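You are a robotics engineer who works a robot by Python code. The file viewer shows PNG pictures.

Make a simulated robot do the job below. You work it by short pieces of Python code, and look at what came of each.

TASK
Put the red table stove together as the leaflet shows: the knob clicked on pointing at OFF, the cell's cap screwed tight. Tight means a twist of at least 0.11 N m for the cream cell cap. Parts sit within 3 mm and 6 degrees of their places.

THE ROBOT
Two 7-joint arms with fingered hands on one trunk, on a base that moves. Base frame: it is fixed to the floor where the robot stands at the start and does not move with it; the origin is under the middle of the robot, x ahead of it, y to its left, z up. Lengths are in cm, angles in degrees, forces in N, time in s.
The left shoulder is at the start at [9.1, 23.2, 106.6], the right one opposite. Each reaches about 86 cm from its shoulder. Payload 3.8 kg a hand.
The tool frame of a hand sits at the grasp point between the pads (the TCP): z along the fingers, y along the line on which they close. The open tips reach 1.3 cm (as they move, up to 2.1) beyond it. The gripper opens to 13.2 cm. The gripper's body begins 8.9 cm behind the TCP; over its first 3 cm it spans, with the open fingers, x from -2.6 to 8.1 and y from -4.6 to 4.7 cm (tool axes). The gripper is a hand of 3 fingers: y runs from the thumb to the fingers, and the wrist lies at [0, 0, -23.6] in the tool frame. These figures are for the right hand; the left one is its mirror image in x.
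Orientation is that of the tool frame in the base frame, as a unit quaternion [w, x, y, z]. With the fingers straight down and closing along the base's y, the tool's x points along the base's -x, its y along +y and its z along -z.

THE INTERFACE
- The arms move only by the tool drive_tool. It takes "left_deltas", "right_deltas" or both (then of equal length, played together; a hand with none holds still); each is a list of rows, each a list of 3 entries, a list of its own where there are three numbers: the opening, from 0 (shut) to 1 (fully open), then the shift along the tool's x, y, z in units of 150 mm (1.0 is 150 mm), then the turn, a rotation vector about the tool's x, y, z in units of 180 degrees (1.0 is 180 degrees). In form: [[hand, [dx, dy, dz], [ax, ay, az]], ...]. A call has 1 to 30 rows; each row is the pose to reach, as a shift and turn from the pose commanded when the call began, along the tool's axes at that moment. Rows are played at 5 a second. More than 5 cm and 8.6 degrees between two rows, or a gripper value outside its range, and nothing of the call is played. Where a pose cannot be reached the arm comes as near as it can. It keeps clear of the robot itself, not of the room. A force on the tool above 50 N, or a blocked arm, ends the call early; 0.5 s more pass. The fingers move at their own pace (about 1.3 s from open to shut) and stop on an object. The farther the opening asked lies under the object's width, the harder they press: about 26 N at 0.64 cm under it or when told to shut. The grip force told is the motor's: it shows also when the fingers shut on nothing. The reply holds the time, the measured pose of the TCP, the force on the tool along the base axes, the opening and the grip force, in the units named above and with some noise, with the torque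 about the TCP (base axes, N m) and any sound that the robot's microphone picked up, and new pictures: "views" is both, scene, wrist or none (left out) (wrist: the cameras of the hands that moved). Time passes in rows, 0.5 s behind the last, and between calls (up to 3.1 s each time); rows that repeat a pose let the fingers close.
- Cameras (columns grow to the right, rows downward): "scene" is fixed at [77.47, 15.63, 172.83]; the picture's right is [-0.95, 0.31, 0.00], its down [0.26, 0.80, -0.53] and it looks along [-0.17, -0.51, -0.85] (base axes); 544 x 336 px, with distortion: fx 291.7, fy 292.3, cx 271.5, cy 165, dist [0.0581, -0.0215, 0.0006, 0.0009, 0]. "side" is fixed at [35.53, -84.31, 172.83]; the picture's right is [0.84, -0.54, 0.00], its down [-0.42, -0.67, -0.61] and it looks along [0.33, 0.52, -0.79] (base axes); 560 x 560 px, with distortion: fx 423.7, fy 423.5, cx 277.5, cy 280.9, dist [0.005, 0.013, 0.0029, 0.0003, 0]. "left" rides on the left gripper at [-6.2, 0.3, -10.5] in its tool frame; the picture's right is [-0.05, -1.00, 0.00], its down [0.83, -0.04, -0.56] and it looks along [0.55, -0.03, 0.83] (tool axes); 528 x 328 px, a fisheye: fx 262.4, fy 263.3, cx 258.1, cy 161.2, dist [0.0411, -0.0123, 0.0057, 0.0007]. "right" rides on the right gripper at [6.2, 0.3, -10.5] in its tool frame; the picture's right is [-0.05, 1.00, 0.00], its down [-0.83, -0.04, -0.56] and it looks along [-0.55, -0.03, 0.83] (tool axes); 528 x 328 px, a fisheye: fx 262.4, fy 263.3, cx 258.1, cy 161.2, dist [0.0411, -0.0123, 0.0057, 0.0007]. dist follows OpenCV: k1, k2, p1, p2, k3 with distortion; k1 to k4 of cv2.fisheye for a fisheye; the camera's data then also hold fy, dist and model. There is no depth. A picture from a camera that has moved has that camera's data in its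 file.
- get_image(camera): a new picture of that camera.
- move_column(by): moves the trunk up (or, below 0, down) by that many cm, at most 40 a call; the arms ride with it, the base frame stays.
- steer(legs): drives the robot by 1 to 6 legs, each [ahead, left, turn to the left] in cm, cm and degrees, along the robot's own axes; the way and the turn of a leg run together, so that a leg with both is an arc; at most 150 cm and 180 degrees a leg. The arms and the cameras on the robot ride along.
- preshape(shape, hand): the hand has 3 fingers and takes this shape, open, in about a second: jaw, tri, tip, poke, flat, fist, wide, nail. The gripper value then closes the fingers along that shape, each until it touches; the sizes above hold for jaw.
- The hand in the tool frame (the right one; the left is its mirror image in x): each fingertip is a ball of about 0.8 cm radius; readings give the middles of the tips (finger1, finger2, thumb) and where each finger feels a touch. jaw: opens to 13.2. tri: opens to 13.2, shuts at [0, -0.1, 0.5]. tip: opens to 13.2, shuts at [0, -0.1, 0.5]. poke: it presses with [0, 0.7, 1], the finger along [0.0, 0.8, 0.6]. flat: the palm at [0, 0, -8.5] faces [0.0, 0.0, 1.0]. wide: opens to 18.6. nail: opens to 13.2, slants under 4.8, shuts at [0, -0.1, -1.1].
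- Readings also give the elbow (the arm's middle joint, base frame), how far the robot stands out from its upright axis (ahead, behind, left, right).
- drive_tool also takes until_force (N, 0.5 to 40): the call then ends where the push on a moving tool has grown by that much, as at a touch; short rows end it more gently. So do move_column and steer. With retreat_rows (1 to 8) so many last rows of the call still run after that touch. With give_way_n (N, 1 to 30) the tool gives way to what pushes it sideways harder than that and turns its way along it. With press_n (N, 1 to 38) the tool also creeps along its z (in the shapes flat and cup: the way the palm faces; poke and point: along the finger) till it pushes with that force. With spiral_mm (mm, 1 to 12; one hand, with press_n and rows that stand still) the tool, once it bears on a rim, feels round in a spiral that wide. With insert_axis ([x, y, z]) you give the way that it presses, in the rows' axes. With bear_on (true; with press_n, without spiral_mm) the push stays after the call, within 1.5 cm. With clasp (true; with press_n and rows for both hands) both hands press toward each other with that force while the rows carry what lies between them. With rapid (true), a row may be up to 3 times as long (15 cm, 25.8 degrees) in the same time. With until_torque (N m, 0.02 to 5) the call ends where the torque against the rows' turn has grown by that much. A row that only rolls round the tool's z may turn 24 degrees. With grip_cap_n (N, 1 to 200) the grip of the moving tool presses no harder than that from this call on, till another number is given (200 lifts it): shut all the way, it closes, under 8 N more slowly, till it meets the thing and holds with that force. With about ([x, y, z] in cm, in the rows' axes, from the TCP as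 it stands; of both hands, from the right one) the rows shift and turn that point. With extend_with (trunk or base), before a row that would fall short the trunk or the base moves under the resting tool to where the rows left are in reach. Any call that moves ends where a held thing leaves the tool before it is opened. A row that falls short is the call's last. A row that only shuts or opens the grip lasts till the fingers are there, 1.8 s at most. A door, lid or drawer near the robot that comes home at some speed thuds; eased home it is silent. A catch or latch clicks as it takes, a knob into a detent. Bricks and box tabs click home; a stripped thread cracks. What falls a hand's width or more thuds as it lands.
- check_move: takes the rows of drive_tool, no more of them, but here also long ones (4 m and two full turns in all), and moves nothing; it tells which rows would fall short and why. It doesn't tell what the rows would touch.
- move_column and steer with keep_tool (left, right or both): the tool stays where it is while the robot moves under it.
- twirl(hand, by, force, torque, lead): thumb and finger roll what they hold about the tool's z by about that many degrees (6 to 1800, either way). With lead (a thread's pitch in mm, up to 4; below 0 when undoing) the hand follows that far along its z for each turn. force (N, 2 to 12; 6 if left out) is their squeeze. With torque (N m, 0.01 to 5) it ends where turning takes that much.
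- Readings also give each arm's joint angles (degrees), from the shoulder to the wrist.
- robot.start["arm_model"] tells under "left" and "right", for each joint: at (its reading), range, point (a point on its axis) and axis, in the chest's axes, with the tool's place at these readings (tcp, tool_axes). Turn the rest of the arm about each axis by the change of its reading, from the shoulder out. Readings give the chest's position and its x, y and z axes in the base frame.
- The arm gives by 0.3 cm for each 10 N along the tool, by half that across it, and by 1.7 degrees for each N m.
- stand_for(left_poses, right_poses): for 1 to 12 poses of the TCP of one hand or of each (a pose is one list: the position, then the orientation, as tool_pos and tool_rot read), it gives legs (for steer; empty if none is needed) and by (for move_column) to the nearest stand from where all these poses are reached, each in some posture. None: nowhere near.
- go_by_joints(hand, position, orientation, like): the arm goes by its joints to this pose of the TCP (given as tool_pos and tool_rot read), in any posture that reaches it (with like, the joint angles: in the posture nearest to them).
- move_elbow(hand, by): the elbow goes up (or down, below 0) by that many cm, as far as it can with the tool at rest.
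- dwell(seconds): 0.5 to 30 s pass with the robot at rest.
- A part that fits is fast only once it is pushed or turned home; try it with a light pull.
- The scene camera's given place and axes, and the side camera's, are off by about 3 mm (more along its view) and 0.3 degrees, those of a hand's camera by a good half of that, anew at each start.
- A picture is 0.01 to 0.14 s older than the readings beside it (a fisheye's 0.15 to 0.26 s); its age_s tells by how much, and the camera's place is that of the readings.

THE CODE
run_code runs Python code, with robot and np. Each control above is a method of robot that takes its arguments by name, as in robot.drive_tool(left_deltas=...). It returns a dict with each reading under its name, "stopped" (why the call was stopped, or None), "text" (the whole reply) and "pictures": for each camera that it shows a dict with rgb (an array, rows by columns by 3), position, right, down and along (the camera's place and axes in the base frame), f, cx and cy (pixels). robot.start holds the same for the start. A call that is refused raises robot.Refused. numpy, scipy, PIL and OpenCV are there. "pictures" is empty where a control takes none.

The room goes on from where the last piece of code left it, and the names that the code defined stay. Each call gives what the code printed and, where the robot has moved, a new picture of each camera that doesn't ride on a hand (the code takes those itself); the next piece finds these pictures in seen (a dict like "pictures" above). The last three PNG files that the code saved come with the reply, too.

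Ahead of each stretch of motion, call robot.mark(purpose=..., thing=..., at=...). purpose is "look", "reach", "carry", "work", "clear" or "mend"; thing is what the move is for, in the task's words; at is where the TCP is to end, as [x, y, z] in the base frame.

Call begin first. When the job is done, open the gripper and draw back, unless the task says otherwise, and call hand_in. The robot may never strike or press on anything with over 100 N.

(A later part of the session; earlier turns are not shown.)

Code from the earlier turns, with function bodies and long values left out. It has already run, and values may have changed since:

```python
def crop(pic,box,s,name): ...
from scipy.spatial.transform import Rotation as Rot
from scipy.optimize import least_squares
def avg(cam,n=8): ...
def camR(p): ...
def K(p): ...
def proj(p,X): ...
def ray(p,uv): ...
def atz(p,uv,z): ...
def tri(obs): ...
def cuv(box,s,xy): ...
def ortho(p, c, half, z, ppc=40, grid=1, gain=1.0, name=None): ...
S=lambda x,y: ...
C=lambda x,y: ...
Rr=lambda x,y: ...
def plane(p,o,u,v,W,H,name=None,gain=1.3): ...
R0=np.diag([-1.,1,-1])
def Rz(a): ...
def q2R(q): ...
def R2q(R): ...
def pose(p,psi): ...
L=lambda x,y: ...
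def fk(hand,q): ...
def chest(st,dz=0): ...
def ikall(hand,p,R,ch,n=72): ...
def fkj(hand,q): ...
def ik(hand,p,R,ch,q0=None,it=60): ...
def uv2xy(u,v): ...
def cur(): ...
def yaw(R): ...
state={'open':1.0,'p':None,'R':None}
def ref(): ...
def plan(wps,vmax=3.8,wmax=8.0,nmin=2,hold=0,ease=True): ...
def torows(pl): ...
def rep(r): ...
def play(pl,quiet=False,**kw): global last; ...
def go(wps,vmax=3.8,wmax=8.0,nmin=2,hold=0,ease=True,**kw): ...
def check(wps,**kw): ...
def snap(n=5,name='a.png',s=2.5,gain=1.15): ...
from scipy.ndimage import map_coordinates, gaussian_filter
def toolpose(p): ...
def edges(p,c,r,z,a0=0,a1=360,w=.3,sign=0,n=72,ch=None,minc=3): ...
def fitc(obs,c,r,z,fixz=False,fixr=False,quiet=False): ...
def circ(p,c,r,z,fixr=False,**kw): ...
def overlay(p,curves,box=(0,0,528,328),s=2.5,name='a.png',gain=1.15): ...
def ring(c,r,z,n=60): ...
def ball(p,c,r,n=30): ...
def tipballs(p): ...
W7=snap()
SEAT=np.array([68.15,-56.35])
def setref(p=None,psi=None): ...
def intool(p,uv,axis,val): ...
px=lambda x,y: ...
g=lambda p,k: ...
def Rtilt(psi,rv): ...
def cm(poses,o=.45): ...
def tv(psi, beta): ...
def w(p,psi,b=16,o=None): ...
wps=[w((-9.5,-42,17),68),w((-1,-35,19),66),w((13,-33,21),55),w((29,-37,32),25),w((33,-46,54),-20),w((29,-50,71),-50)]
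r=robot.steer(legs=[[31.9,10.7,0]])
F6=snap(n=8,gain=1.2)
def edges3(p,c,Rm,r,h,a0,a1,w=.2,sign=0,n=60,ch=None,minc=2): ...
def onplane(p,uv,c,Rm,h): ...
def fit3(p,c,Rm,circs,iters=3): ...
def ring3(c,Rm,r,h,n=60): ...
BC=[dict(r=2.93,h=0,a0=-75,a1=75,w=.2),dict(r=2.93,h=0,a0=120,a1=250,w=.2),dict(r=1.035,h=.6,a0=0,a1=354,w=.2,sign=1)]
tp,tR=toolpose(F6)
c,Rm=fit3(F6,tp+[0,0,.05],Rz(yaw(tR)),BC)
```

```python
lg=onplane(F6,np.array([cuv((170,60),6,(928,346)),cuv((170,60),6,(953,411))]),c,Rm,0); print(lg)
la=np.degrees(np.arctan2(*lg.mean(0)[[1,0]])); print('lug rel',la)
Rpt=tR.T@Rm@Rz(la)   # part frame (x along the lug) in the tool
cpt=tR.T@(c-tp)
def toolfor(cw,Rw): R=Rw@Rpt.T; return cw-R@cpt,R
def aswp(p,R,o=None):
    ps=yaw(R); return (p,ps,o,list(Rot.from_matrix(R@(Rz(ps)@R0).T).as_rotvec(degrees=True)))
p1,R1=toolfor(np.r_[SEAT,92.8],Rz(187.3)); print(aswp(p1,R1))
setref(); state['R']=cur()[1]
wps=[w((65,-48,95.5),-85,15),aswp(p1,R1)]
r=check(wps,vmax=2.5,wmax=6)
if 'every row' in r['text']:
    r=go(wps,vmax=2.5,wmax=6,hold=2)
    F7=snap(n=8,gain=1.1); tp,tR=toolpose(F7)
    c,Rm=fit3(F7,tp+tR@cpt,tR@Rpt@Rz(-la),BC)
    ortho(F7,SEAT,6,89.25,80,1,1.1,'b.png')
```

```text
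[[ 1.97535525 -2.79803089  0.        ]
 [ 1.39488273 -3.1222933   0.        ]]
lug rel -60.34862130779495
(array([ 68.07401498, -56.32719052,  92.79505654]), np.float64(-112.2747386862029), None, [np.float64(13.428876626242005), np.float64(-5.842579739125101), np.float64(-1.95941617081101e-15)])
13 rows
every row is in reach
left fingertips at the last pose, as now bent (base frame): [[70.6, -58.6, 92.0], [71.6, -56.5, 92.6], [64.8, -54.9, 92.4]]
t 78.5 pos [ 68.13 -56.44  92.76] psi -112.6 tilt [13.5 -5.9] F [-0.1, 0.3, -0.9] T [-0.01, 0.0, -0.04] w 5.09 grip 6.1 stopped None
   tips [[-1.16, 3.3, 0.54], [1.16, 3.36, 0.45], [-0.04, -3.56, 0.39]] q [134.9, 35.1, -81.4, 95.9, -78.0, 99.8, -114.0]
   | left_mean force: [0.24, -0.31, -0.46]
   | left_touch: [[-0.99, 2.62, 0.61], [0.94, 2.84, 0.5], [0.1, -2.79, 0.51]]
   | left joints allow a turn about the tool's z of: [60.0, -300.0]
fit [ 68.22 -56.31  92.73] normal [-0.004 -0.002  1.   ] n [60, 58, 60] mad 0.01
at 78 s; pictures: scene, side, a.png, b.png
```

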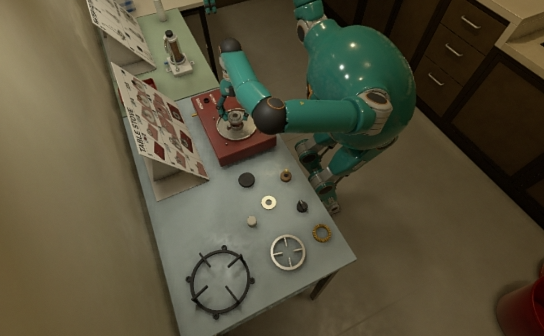

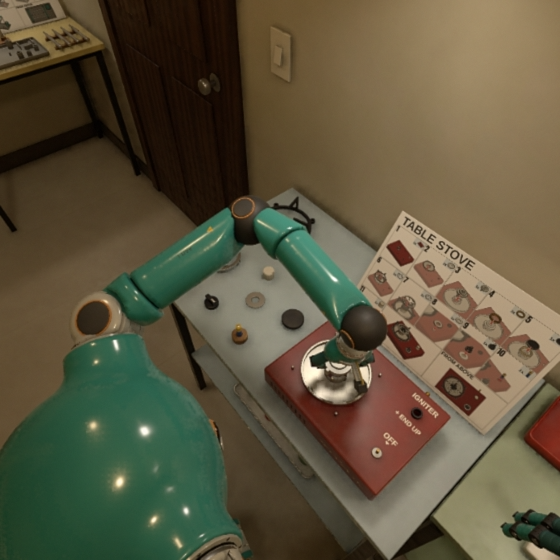

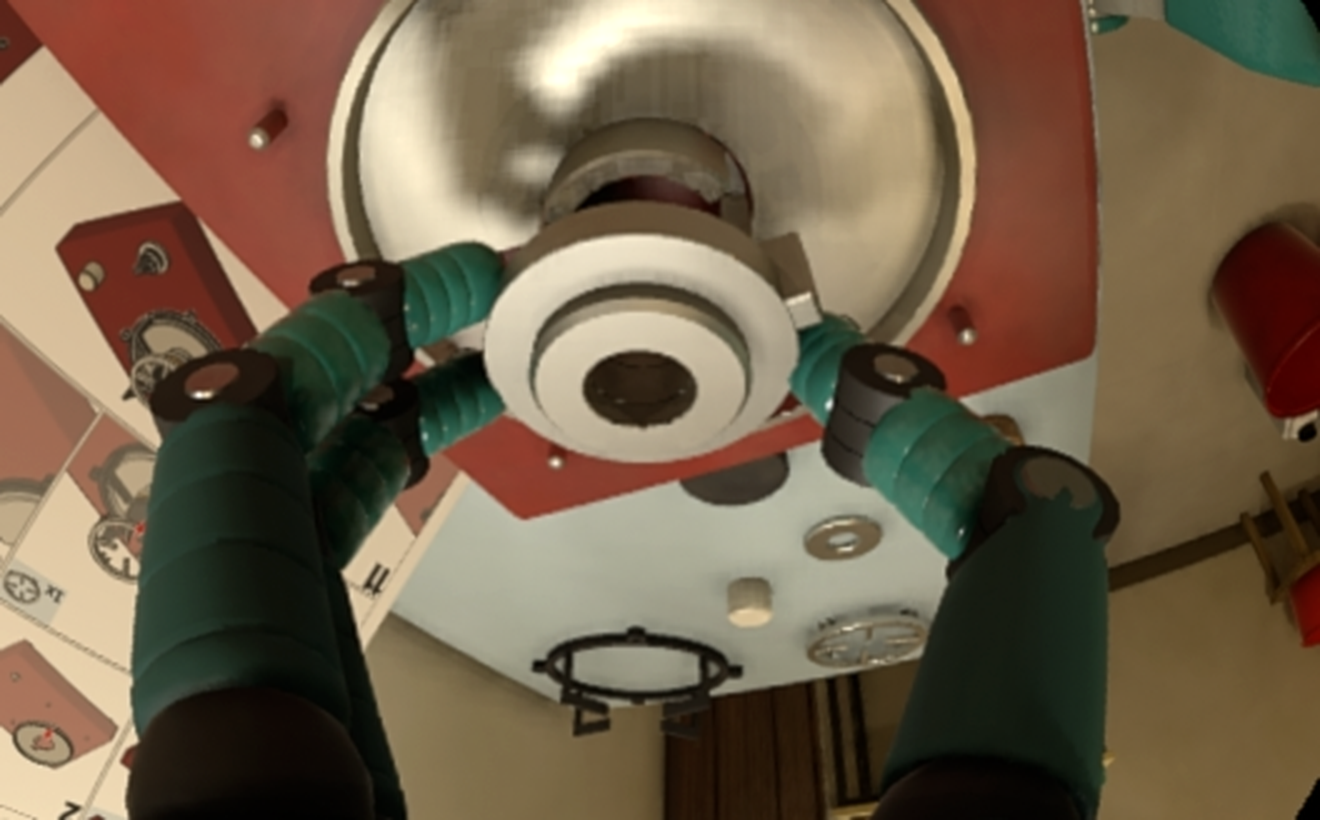

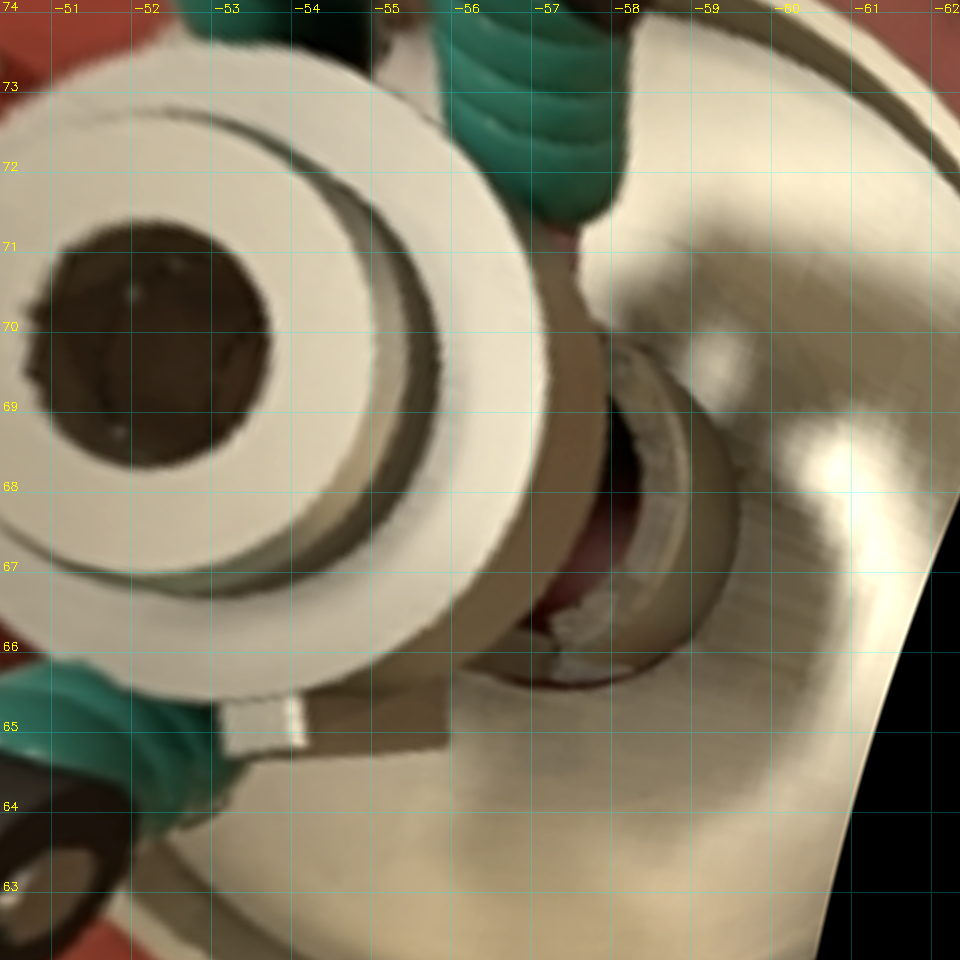

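```python
def blob(p,uv,rad=4):
    g_=gaussian_filter(p['rgb'].astype(float)[...,1],1.0); x,y=int(round(uv[0])),int(round(uv[1]))
    sub=g_[y-rad:y+rad+1,x-rad:x+rad+1]; wv=np.clip(sub-(sub.min()+.5*(sub.max()-sub.min())),0,None)
    Y,X=np.mgrid[y-rad:y+rad+1,x-rad:x+rad+1]; return np.array([(X*wv).sum(),(Y*wv).sum()])/wv.sum()
for z in (88.8,89.0,89.2):
    a=np.array([atz(W7,px(*q),z) for q in [(1072,40),(370,580),(890,602)]])[:,:2]
    b=np.array([atz(F7,px(*q),z) for q in [(259,138),(556,461),(967,335)]])[:,:2]
    print(z,'W7 mid',((a[0]+a[1])/2).round(2),'diag',np.linalg.norm(a[0]-a[1]).round(2),'F7 mid',((b[0]+b[2])/2).round(2),np.linalg.norm(b[0]-b[2]).round(2), 'yaw',np.degrees(np.arctan2(*(b[0]-b[2])[::-1])).round(2)+45,np.degrees(np.arctan2(*(a[0]-a[1])[::-1])).round(2)+45)
x,e=circ(W7,SEAT,1.88,89.25,sign=1,a0=-150,a1=160,w=.2); x,e=circ(W7,SEAT,1.88,89.25,fixr=True,sign=1,a0=-150,a1=160,w=.2)
e=edges(F7,(68.2,-56.5),1.88,89.25,a0=-150,a1=-70,w=.2,sign=1); fitc([(F7,e)],(68.2,-56.5),1.88,89.25,fixz=True,fixr=True)
for W in (W7,F7):
    e=edges(W,(68.2,-56.45),7.5,88.8,a0=-200,a1=160,w=.25,sign=-1,ch=(0,1,0),minc=8,n=180); fitc([(W,e)],(68.2,-56.45),7.5,88.8,fixr=True)
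print(toolpose(F7)[0])
```

```text
88.8 W7 mid [ 68.38 -56.44] diag 18.7 F7 mid [ 68.01 -56.71] 18.35 yaw 6.979999999999997 7.170000000000002
89.0 W7 mid [ 68.49 -56.42] diag 18.33 F7 mid [ 67.96 -56.83] 18.06 yaw 6.979999999999997 7.170000000000002
89.2 W7 mid [ 68.61 -56.4 ] diag 17.97 F7 mid [ 67.91 -56.95] 17.77 yaw 6.979999999999997 7.170000000000002
circle [ 68.202 -56.467   1.907  89.25 ] n 72 mad 0.027
circle [ 68.289 -56.45    1.88   89.395] n 72 mad 0.025
circle [ 68.126 -56.495   1.88   89.25 ] n 72 mad 0.02
circle [ 68.31  -56.433   7.5    88.994] n 65 mad 0.03
circle [ 68.022 -56.533   7.5    88.894] n 84 mad 0.009
[ 68.13384217 -56.30131344  92.73739917]
at 78 s; pictures: none, as the robot has not moved
```

```python
p0,Rc=ref(); t=p0+[-.13,-.19,0]
r=go([aswp(t+[0,0,-.8],Rc),aswp(t+[0,0,-2.8],Rc)],vmax=.2,ease=False,until_force=1.8)
F8=snap(n=8,gain=1.1); tp,tR=toolpose(F8); print(tp)
c,Rm=fit3(F8,tp+tR@cpt,tR@Rpt@Rz(-la),BC)
```

```text
t 81.2 pos [ 68.01 -56.5   91.18] psi -112.5 tilt [13.3 -6. ] F [-0.3, 0.3, 1.3] T [-0.01, -0.01, -0.01] w 5.09 grip 6.0 stopped stopped in row 11 (left hand): the force on the tool changed by as much as was asked; the commanded pose now lies on the row's line, as far along as the tool got
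   tips [[-1.16, 3.3, 0.54], [1.16, 3.36, 0.45], [-0.04, -3.56, 0.39]] q [133.6, 34.6, -82.1, 96.6, -79.4, 98.6, -113.1]
   | left_touch: [[-0.98, 2.7, 0.41], [0.95, 2.93, 0.49], [0.16, -2.82, 0.5]]
   | left joints allow a turn about the tool's z of: [60.0, -300.0]
   | stopped in row 11 (left hand): the force on the tool changed by as much as was asked; the commanded pose now lies on the row's line, as far along as the tool got
[ 67.96820601 -56.51391998  91.34356217]
fit [ 68.07 -56.5   91.36] normal [0.006 0.016 1.   ] n [59, 60, 60] mad 0.01
at 81 s; pictures: scene, side, a.png
```

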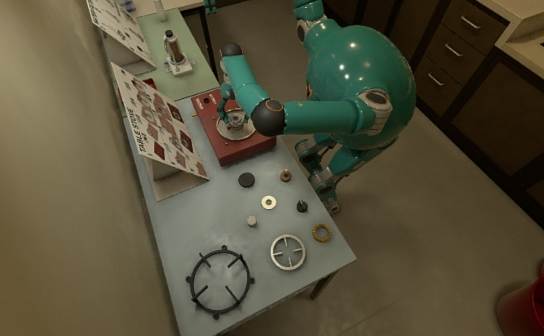

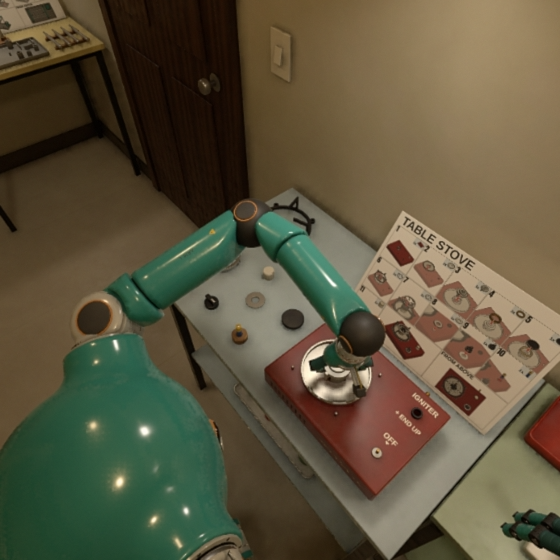

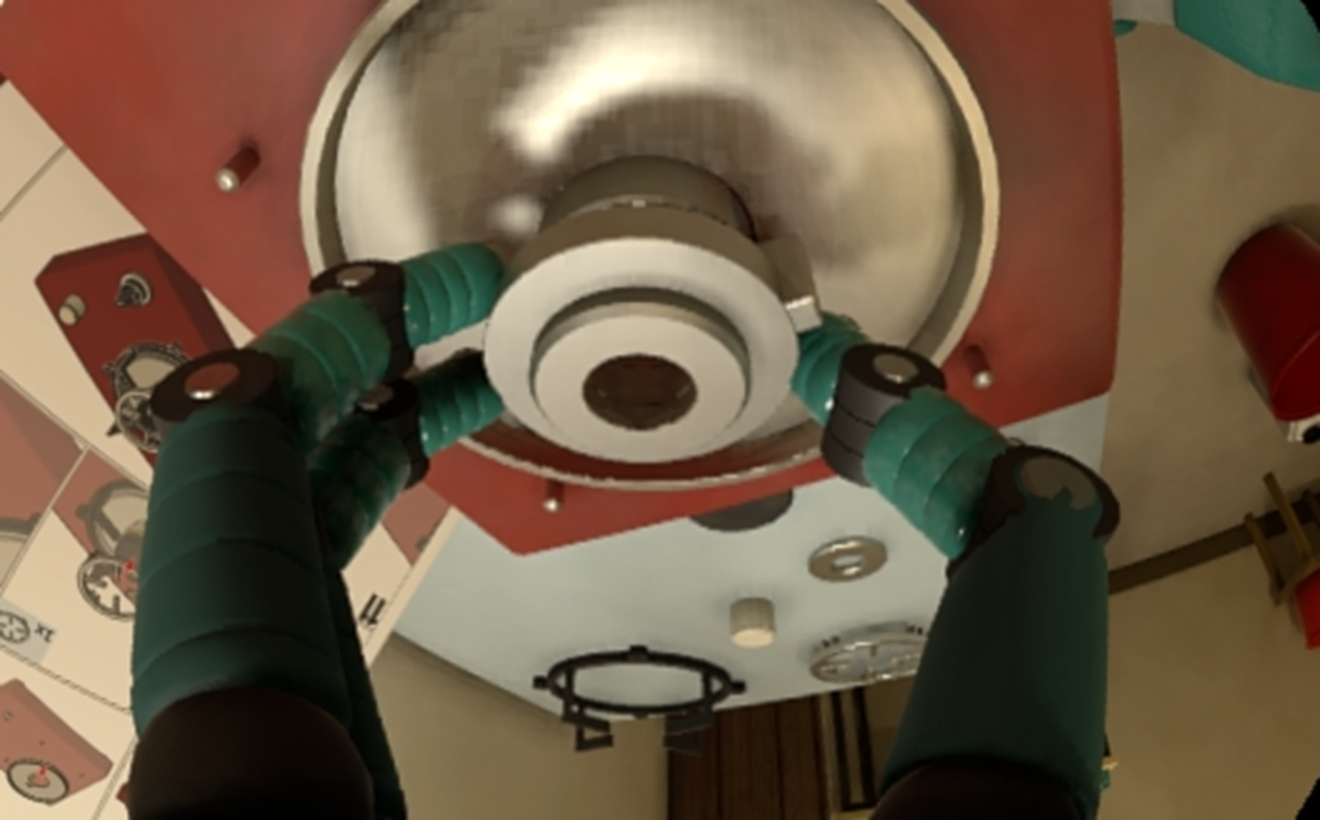

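```python
e=edges(F8,(68.1,-56.5),7.5,88.9,a0=-200,a1=160,w=.25,sign=-1,ch=(0,1,0),minc=8,n=180); xr=fitc([(F8,e)],(68.2,-56.45),7.5,88.8,fixr=True)
Rl=Rm@Rz(la)
def lugpts(c,Rl,hs=(0,-1,-1.5,-1.8,-2.0,-2.2)): return np.array([c+Rl@[3.41,s*.33,h] for s in(-1,1) for h in hs])
cz=xr[3]+.4; cc=np.array([68.09,-56.5])
def notch(cc,cz,yawd=187.2):
    return np.array([np.r_[cc,cz]+Rz(yawd+s*14)@[r,0,h] for s in(-1,1) for r,h in[(1.88,0),(2.1,0),(2.34,0),(2.34,-.4),(2.34,-.8),(2.34,-1.2)]])
overlay(F8,[ring(cc,2.34,cz),lugpts(c,Rl),notch(cc,cz),ring(cc,2.34,87.9)],(200,50,350,150),9,'a.png',gain=1.5);
tp7,tR7=toolpose(F7); c7,Rm7=fit3(F7,tp7+tR7@cpt,tR7@Rpt@Rz(-la),BC)
overlay(F7,[ring(cc,2.34,89.29),lugpts(c7,Rm7@Rz(la)),notch(cc,89.29),ring(cc,1.88,89.29)],(200,40,350,140),9,'b.png',gain=1.5);
```

```text
circle [ 67.932 -56.619   7.5    89.047] n 103 mad 0.008
fit [ 68.22 -56.31  92.73] normal [-0.004 -0.002  1.   ] n [60, 58, 60] mad 0.01
at 81 s; pictures: a.png, b.png
```

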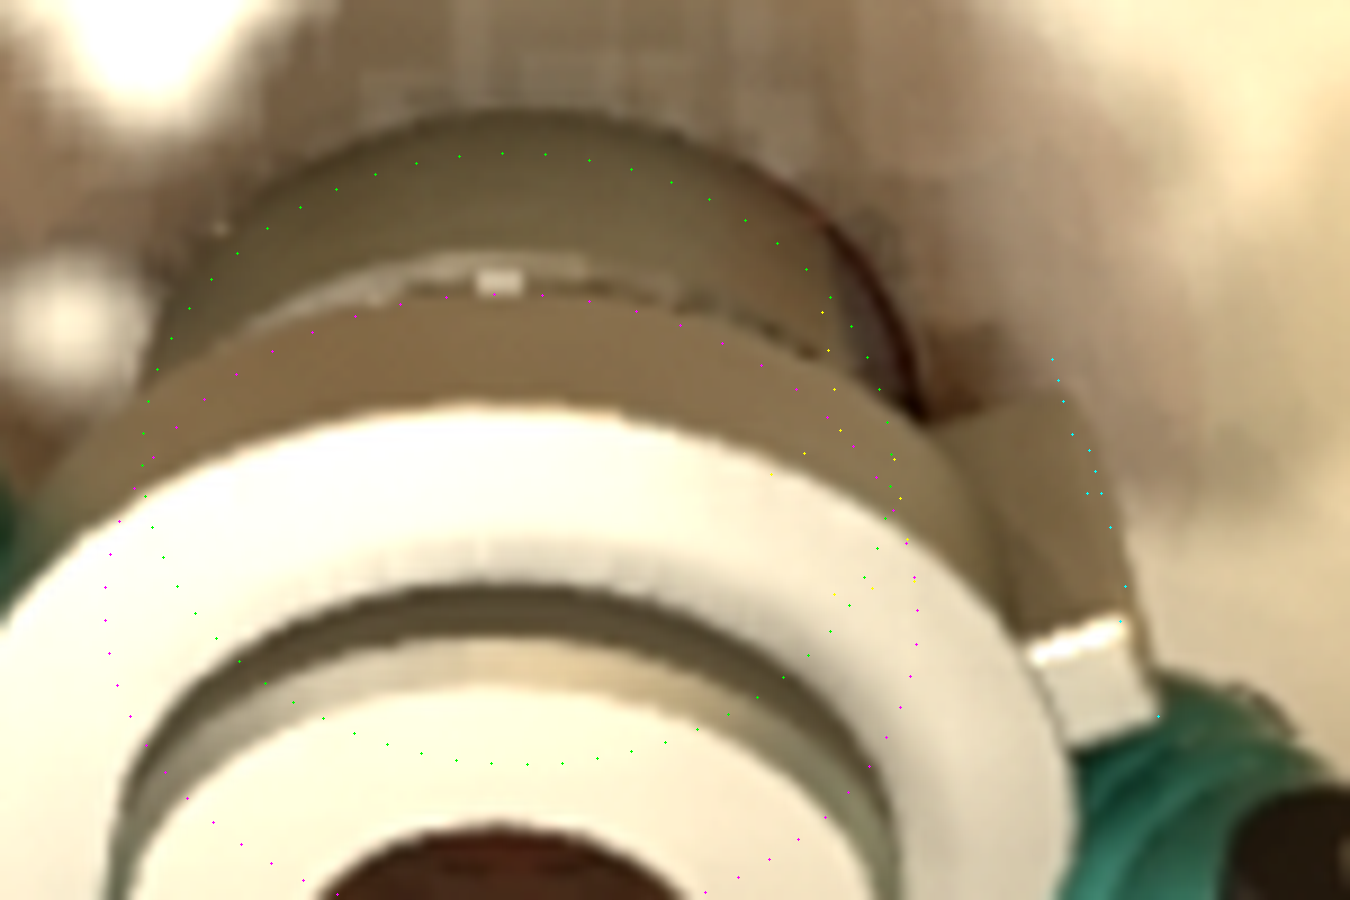

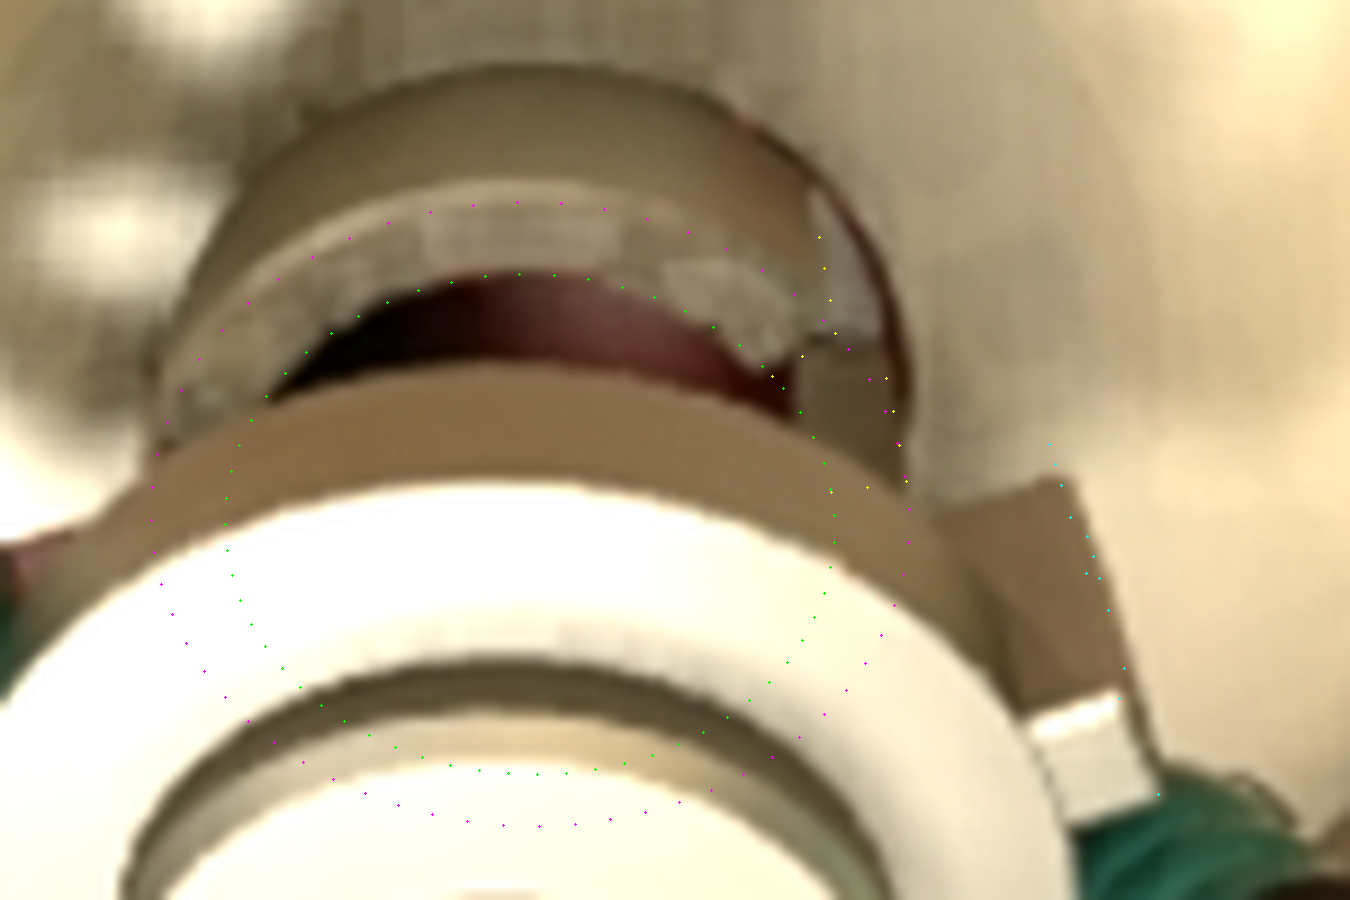

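```python
p0,Rc=cur(); state['p']=p0; state['R']=Rc
R2=Rz(1.5)@Rot.from_rotvec([.7,-.3,0],degrees=True).as_matrix()@Rc
t=p0+[-.04,-.07,0]
r=play([(t+[0,0,.15],R2,.1)],quiet=True)
r=go([aswp(t+[0,0,-1.1],R2)],vmax=.15,ease=False,until_force=2)
F9=snap(n=8,gain=1.1); tp,tR=toolpose(F9); print(tp)
c,Rm=fit3(F9,tp+tR@cpt,tR@Rpt@Rz(-la),BC)
e=edges(F9,(68.1,-56.5),7.5,88.9,a0=-200,a1=160,w=.25,sign=-1,ch=(0,1,0),minc=8,n=180); xr=fitc([(F9,e)],(68.2,-56.45),7.5,88.8,fixr=True)
print('flange top above collar',c[2]-xr[3]-.4,'offset',c[:2]-xr[:2]-[.07,.03])
```

```text
t 82.8 pos [ 67.91 -56.58  91.28] psi -110.9 tilt [14.3 -5.9] F [0.4, 2.2, 1.6] T [-0.02, 0.01, 0.0] w 5.08 grip 5.1 stopped stopped in row 3 (left hand): the force on the tool changed by as much as was asked; the commanded pose now lies on the row's line, as far along as the tool got
   tips [[-1.16, 3.3, 0.54], [1.16, 3.36, 0.45], [-0.04, -3.56, 0.39]] q [133.9, 33.9, -82.4, 95.9, -79.0, 99.3, -111.5]
   | left_touch: [[-0.99, 2.69, 0.48], [0.93, 2.87, 0.51], [0.09, -2.74, 0.47]]
   | left joints allow a turn about the tool's z of: [60.0, -300.0]
   | stopped in row 3 (left hand): the force on the tool changed by as much as was asked; the commanded pose now lies on the row's line, as far along as the tool got
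[ 67.8566705  -56.57307683  91.27852694]
fit [ 67.96 -56.56  91.3 ] normal [-0.003 -0.008  1.   ] n [59, 60, 60] mad 0.01
circle [ 67.894 -56.599   7.5    88.909] n 110 mad 0.01
flange top above collar 1.995115753693034 offset [-0.00141119  0.01221235]
at 83 s; pictures: scene, side, a.png
```

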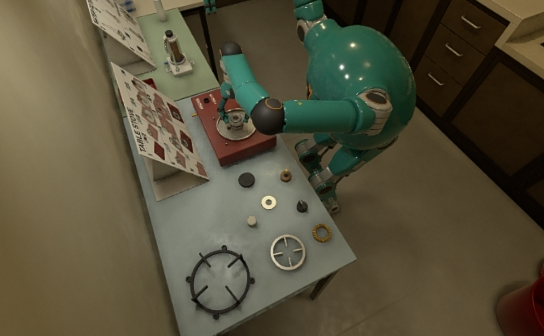

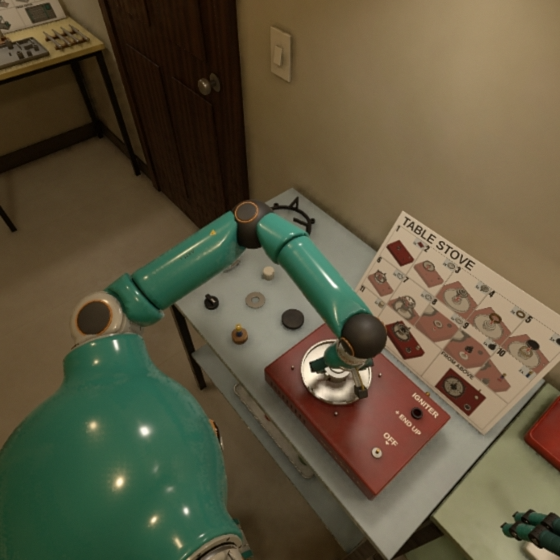

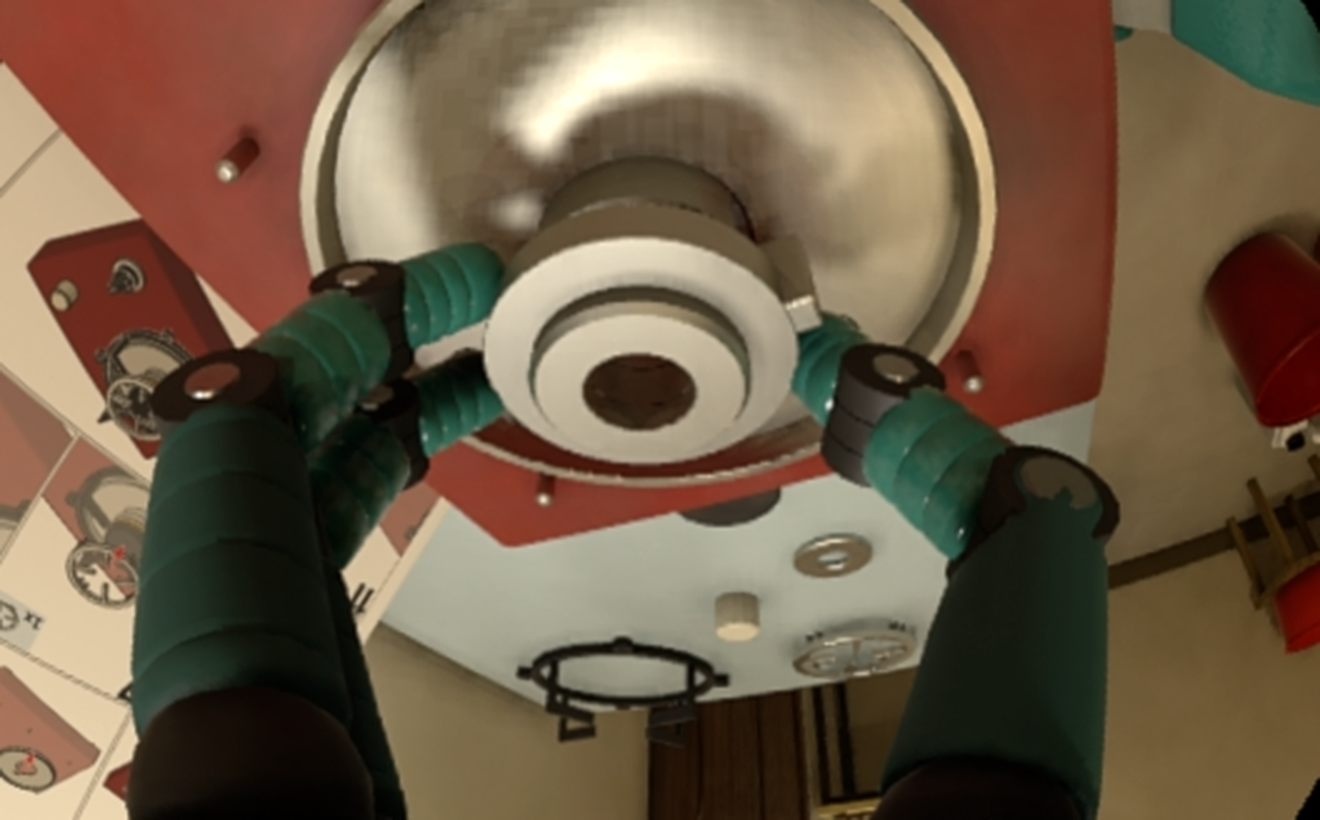

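```python
p0,Rc=cur(); state['p']=p0; state['R']=Rc
R2=Rz(-1.5)@Rot.from_rotvec([-.4,.15,0],degrees=True).as_matrix()@Rc
t=p0+[.06,.22,0]
r=go([aswp(t+[0,0,.05],R2),aswp(t+[0,0,-1.1],R2)],vmax=.15,ease=False,until_force=3.5)
def meas():
    global c,Rm,xr
    F=snap(n=8,gain=1.1); tp,tR=toolpose(F); print(tp)
    c,Rm=fit3(F,tp+tR@cpt,tR@Rpt@Rz(-la),BC)
    e=edges(F,(68.0,-56.5),7.5,88.9,a0=-200,a1=160,w=.25,sign=-1,ch=(0,1,0),minc=8,n=180); xr=fitc([(F,e)],(68.2,-56.45),7.5,88.8,fixr=True)
    print('flange top above collar',c[2]-xr[3]-.4,'offset',c[:2]-xr[:2]-[.07,.03]); return F
F10=meas()
```

```text
t 84.3 pos [ 67.87 -56.47  91.15] psi -112.2 tilt [13.6 -6. ] F [-0.6, -1.3, -0.6] T [0.01, -0.03, 0.0] w 5.08 grip 5.9 stopped stopped in row 5 (left hand): the force on the tool changed by as much as was asked; the commanded pose now lies on the row's line, as far along as the tool got
   tips [[-1.16, 3.3, 0.54], [1.16, 3.36, 0.45], [-0.04, -3.56, 0.39]] q [133.6, 34.6, -82.1, 96.8, -79.4, 98.9, -112.7]
   | left_touch: [[-1.01, 2.81, 0.59], [1.13, 2.94, 0.61], [0.11, -2.81, 0.48]]
   | left joints allow a turn about the tool's z of: [60.0, -300.0]
   | stopped in row 5 (left hand): the force on the tool changed by as much as was asked; the commanded pose now lies on the row's line, as far along as the tool got
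[ 67.90396284 -56.3104863   91.24237199]
fit [ 68.01 -56.32  91.22] normal [-0.012 -0.02   1.   ] n [60, 60, 60] mad 0.009
circle [ 67.95  -56.439   7.5    88.951] n 110 mad 0.009
flange top above collar 1.8677178482040717 offset [-0.00572376  0.08866486]
at 84 s; pictures: scene, side, a.png
```

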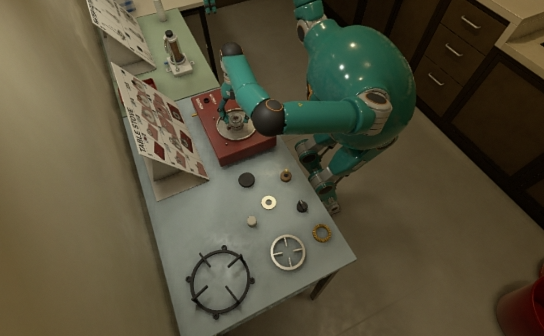

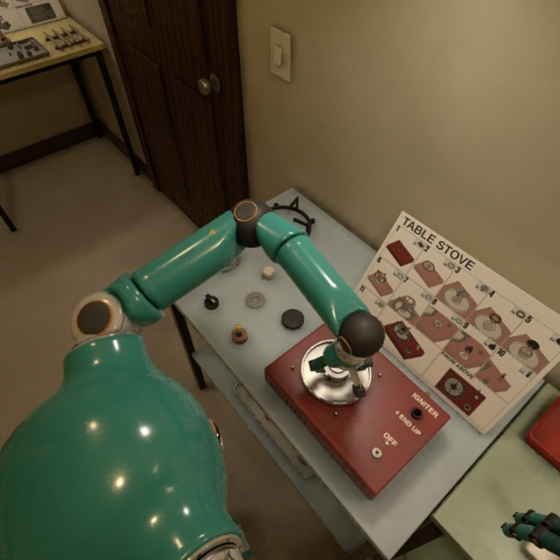

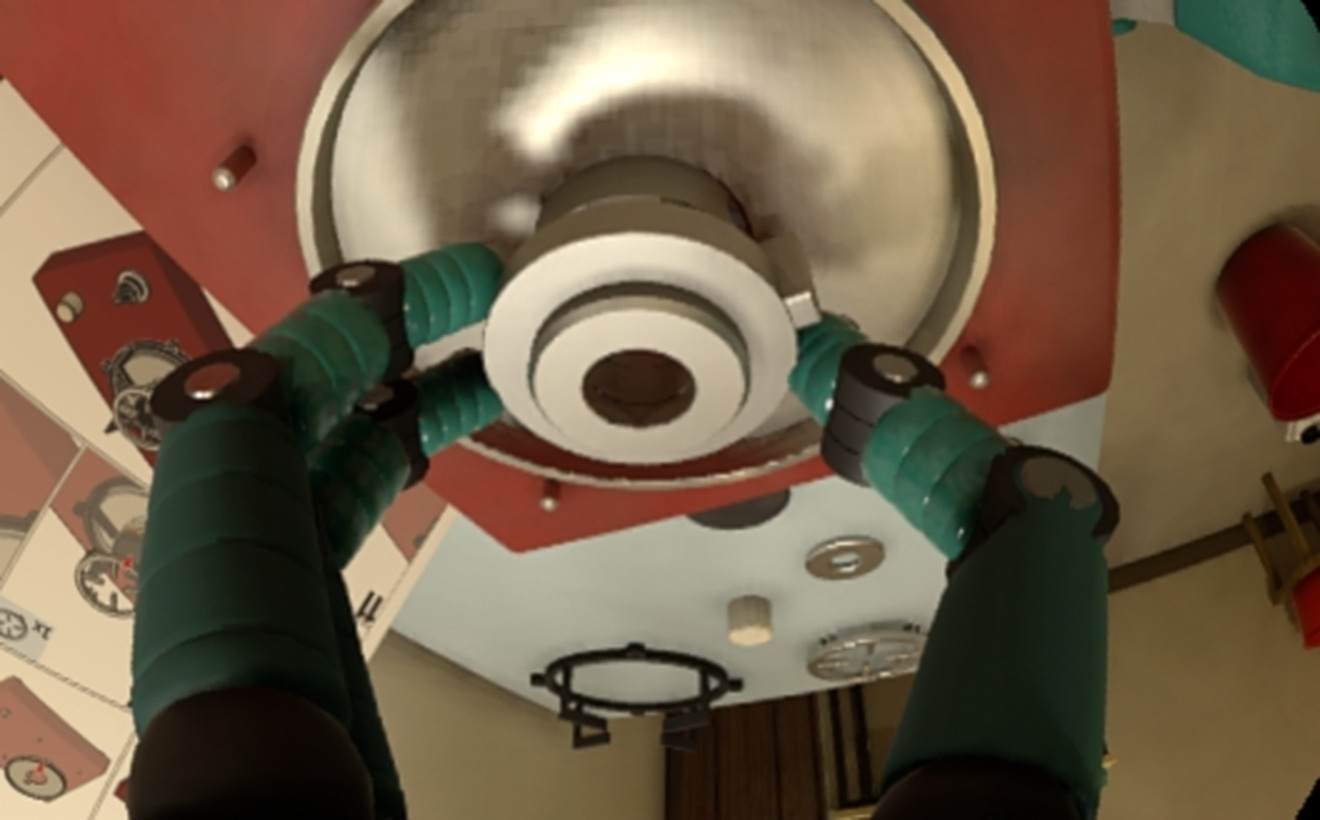

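```python
p0,Rc=cur(); state['p']=p0; state['R']=Rc
t=p0+[-.01,-.06,0]
r=play([(t,Rc,.1),(t,Rc,.36),(t,Rc,.36),(t,Rc,.36),(t,Rc,.36)])
F11=snap(n=8,gain=1.1); tp,tR=toolpose(F11); print(tp)
c,Rm=fit3(F11,np.array([68.0,-56.45,90.35]),Rz(-112),BC)
e=edges(F11,(68.0,-56.5),7.5,88.9,a0=-200,a1=160,w=.25,sign=-1,ch=(0,1,0),minc=8,n=180); xr=fitc([(F11,e)],(68.2,-56.45),7.5,88.8,fixr=True)
print('flange top above collar',c[2]-xr[3]-.4,'offset',c[:2]-xr[:2]-[.07,.03])
```

```text
t 86.1 pos [ 67.88 -56.43  91.17] psi -112.1 tilt [13.6 -6. ] F [0.5, 0.3, -0.7] T [-0.01, 0.0, 0.02] w 6.67 grip 0.0 stopped None
   tips [[-1.18, 4.15, 0.49], [1.25, 4.1, 0.46], [-0.01, -4.26, 0.42]] q [133.6, 34.6, -82.1, 96.7, -79.4, 98.9, -112.7]
   | left_mean force: [-0.19, 0.13, 0.11]
   | left joints allow a turn about the tool's z of: [60.0, -300.0]
[ 67.91625071 -56.27385876  91.27231886]
fit [ 68.05 -56.29  90.15] normal [ 0.001 -0.004  1.   ] n [60, 60, 60] mad 0.01
circle [ 67.957 -56.442   7.5    88.96 ] n 112 mad 0.008
flange top above collar 0.7870963728603385 offset [0.01974968 0.12264786]
at 86 s; pictures: scene, side, a.png
```

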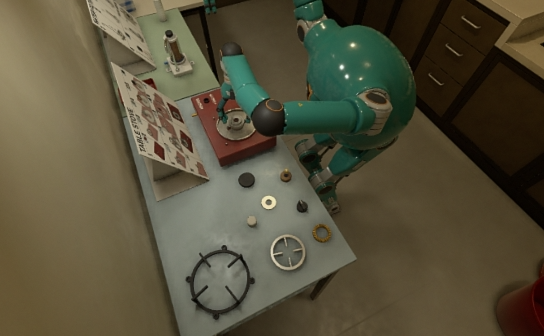

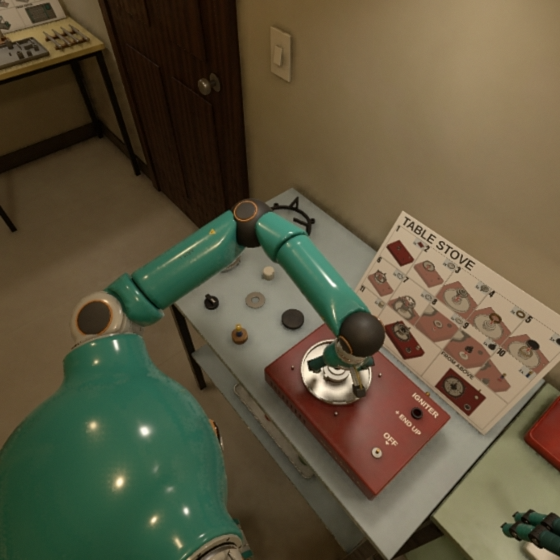

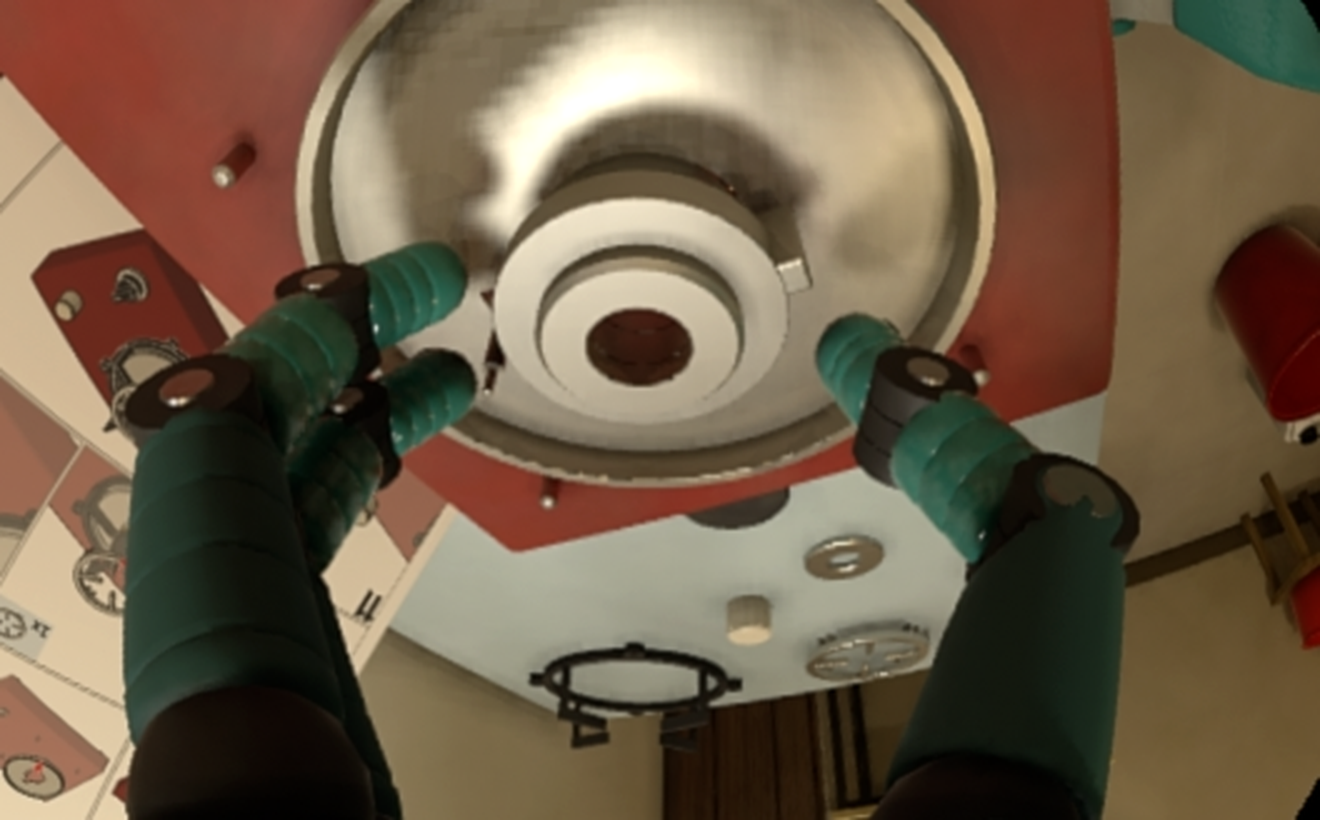

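```python
SEAT=np.array([68.08,-56.4]); FLZ=90.15
robot.mark(purpose='reach',thing='brass crown',at=[52.1,-10.1,81])
p0,Rc=ref()
wps=[aswp(p0+[0,-.5,2.8],Rc,.40),((65,-44,95),-75,.42,[5,0,0]),((59.5,-22,91),-30,.42),((52.2,-10.1,84.5),-10,.42)]
r=check(wps)
if 'every row' in r['text']:
    r=go(wps,hold=2)
    C1=snap(n=8); tp,tR=toolpose(C1); print(tp)
    ortho(C1,(52.1,-10.1),5,81,90,1,1.1,'b.png')
```

```text
18 rows
every row is in reach
left fingertips at the last pose, as now bent (base frame): [[54.2, -6.2, 84.2], [51.8, -5.7, 84.2], [51.6, -14.2, 84.3]]
t 90.4 pos [ 52.42 -10.08  84.66] psi -10.2 tilt [0. 0.] F [-0.3, -0.2, -0.3] T [0.01, 0.03, 0.0] w 7.76 grip 0.1 stopped None
   tips [[-1.18, 4.73, 0.5], [1.17, 4.64, 0.5], [0.04, -4.81, 0.55]] q [113.4, 133.4, -94.2, 132.2, -79.9, 76.7, -78.8]
   | left_mean force: [0.08, 0.13, 0.03]
   | left joints allow a turn about the tool's z of: [90.0, -250.0]
[52.26634604 -9.97621258 84.71324021]
at 90 s; pictures: scene, side, a.png, b.png
```

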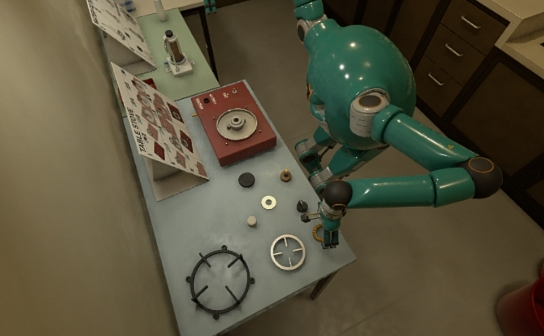

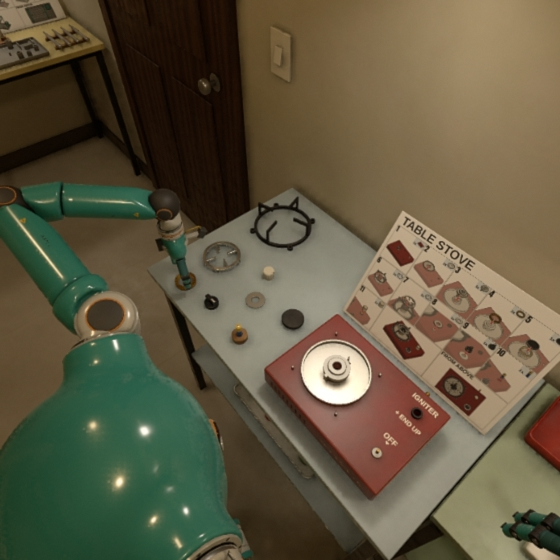

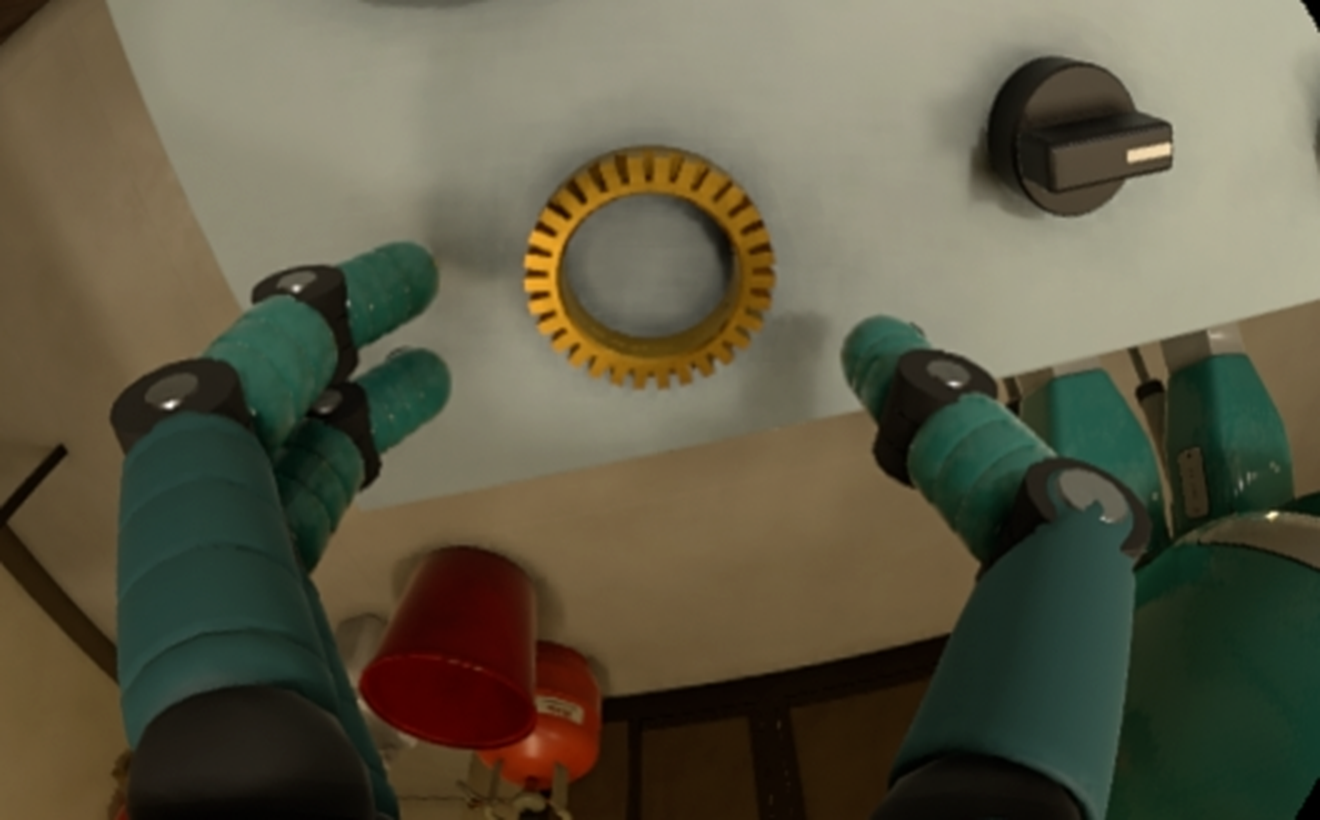

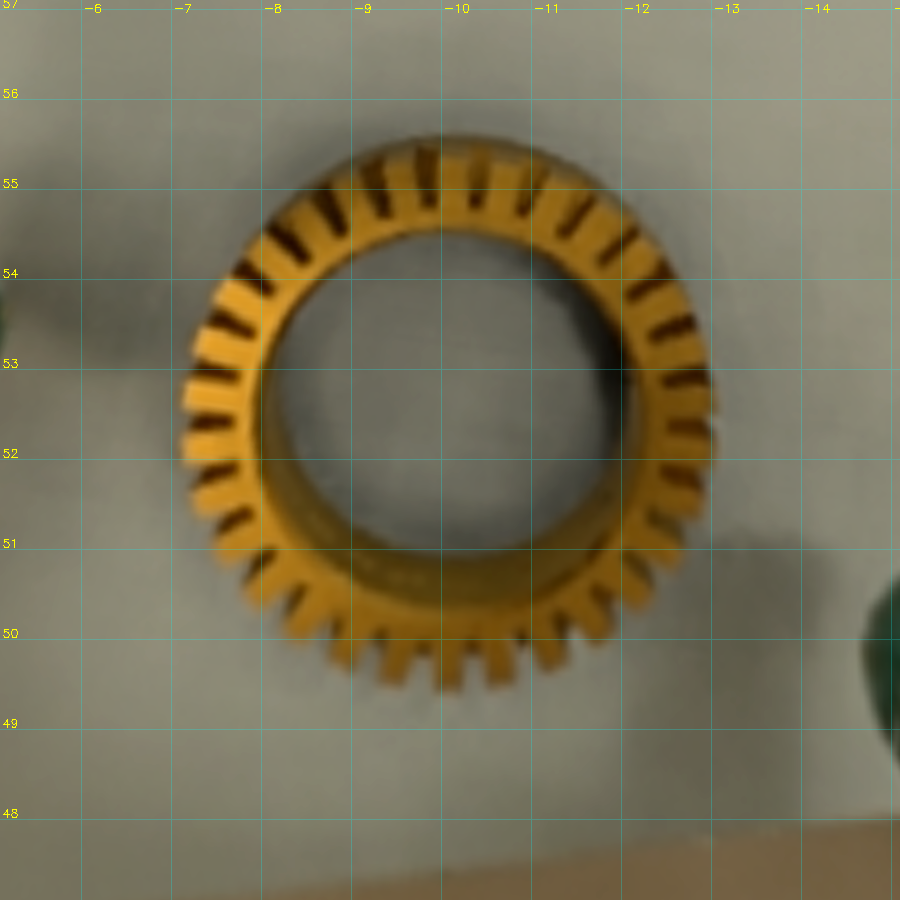

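```python
def touchgrip(xy,psi,o,z1,z2,cap=6,lift=.08,oc=0.05,n=5):
    r=go([((xy[0],xy[1],z1),psi,o)],vmax=1.2,quiet=True,until_force=3)
    if r['stopped']: rep(r); return r
    r=go([((xy[0],xy[1],z2),psi,o)],vmax=.2,ease=False,until_force=2)
    p0,Rc=cur(); state['p']=p0; state['R']=Rc
    t=p0+[0,0,lift]
    return play([(t,Rc,oc)]*n,grip_cap_n=cap)
r=touchgrip((52.38,-10.2),-10,.38,81.7,80.7)
C2=snap(n=8); tp,tR=toolpose(C2); print(tp)
```

```text
t 93.5 pos [ 52.47 -10.11  81.45] psi -10.2 tilt [ 0.1 -0. ] F [-0.4, -0.2, 0.4] T [0.02, -0.05, -0.03] w 7.18 grip 0.1 stopped stopped in row 4 (left hand): the force on the tool changed by as much as was asked; the commanded pose now lies on the row's line, as far along as the tool got
   tips [[-1.17, 4.28, 0.53], [1.15, 4.26, 0.56], [0.05, -4.48, 0.44]] q [110.1, 131.1, -98.2, 132.4, -83.8, 70.2, -77.5]
   | left_touch: [[-1.12, 4.46, 1.46], -, -]
   | left joints allow a turn about the tool's z of: [90.0, -250.0]
   | stopped in row 4 (left hand): the force on the tool changed by as much as was asked; the commanded pose now lies on the row's line, as far along as the tool got
t 95.3 pos [ 52.55 -10.03  81.58] psi -10.2 tilt [0. 0.] F [-0.2, 0.3, -0.4] T [0.05, -0.02, -0.01] w 5.11 grip 6.1 stopped None
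   tips [[-1.2, 3.34, 0.5], [1.21, 3.37, 0.5], [0.04, -3.46, 0.44]] q [110.2, 131.2, -98.1, 132.4, -83.7, 70.3, -77.5]
   | left_mean force: [-0.05, -0.14, 0.11]
   | left_touch: [[-1.03, 2.78, 0.46], [1.02, 2.81, 0.52], [0.1, -2.78, 0.46]]
   | left joints allow a turn about the tool's z of: [90.0, -250.0]
[ 52.42201313 -10.0132856   81.60104692]
at 95 s; pictures: scene, side, a.png
```

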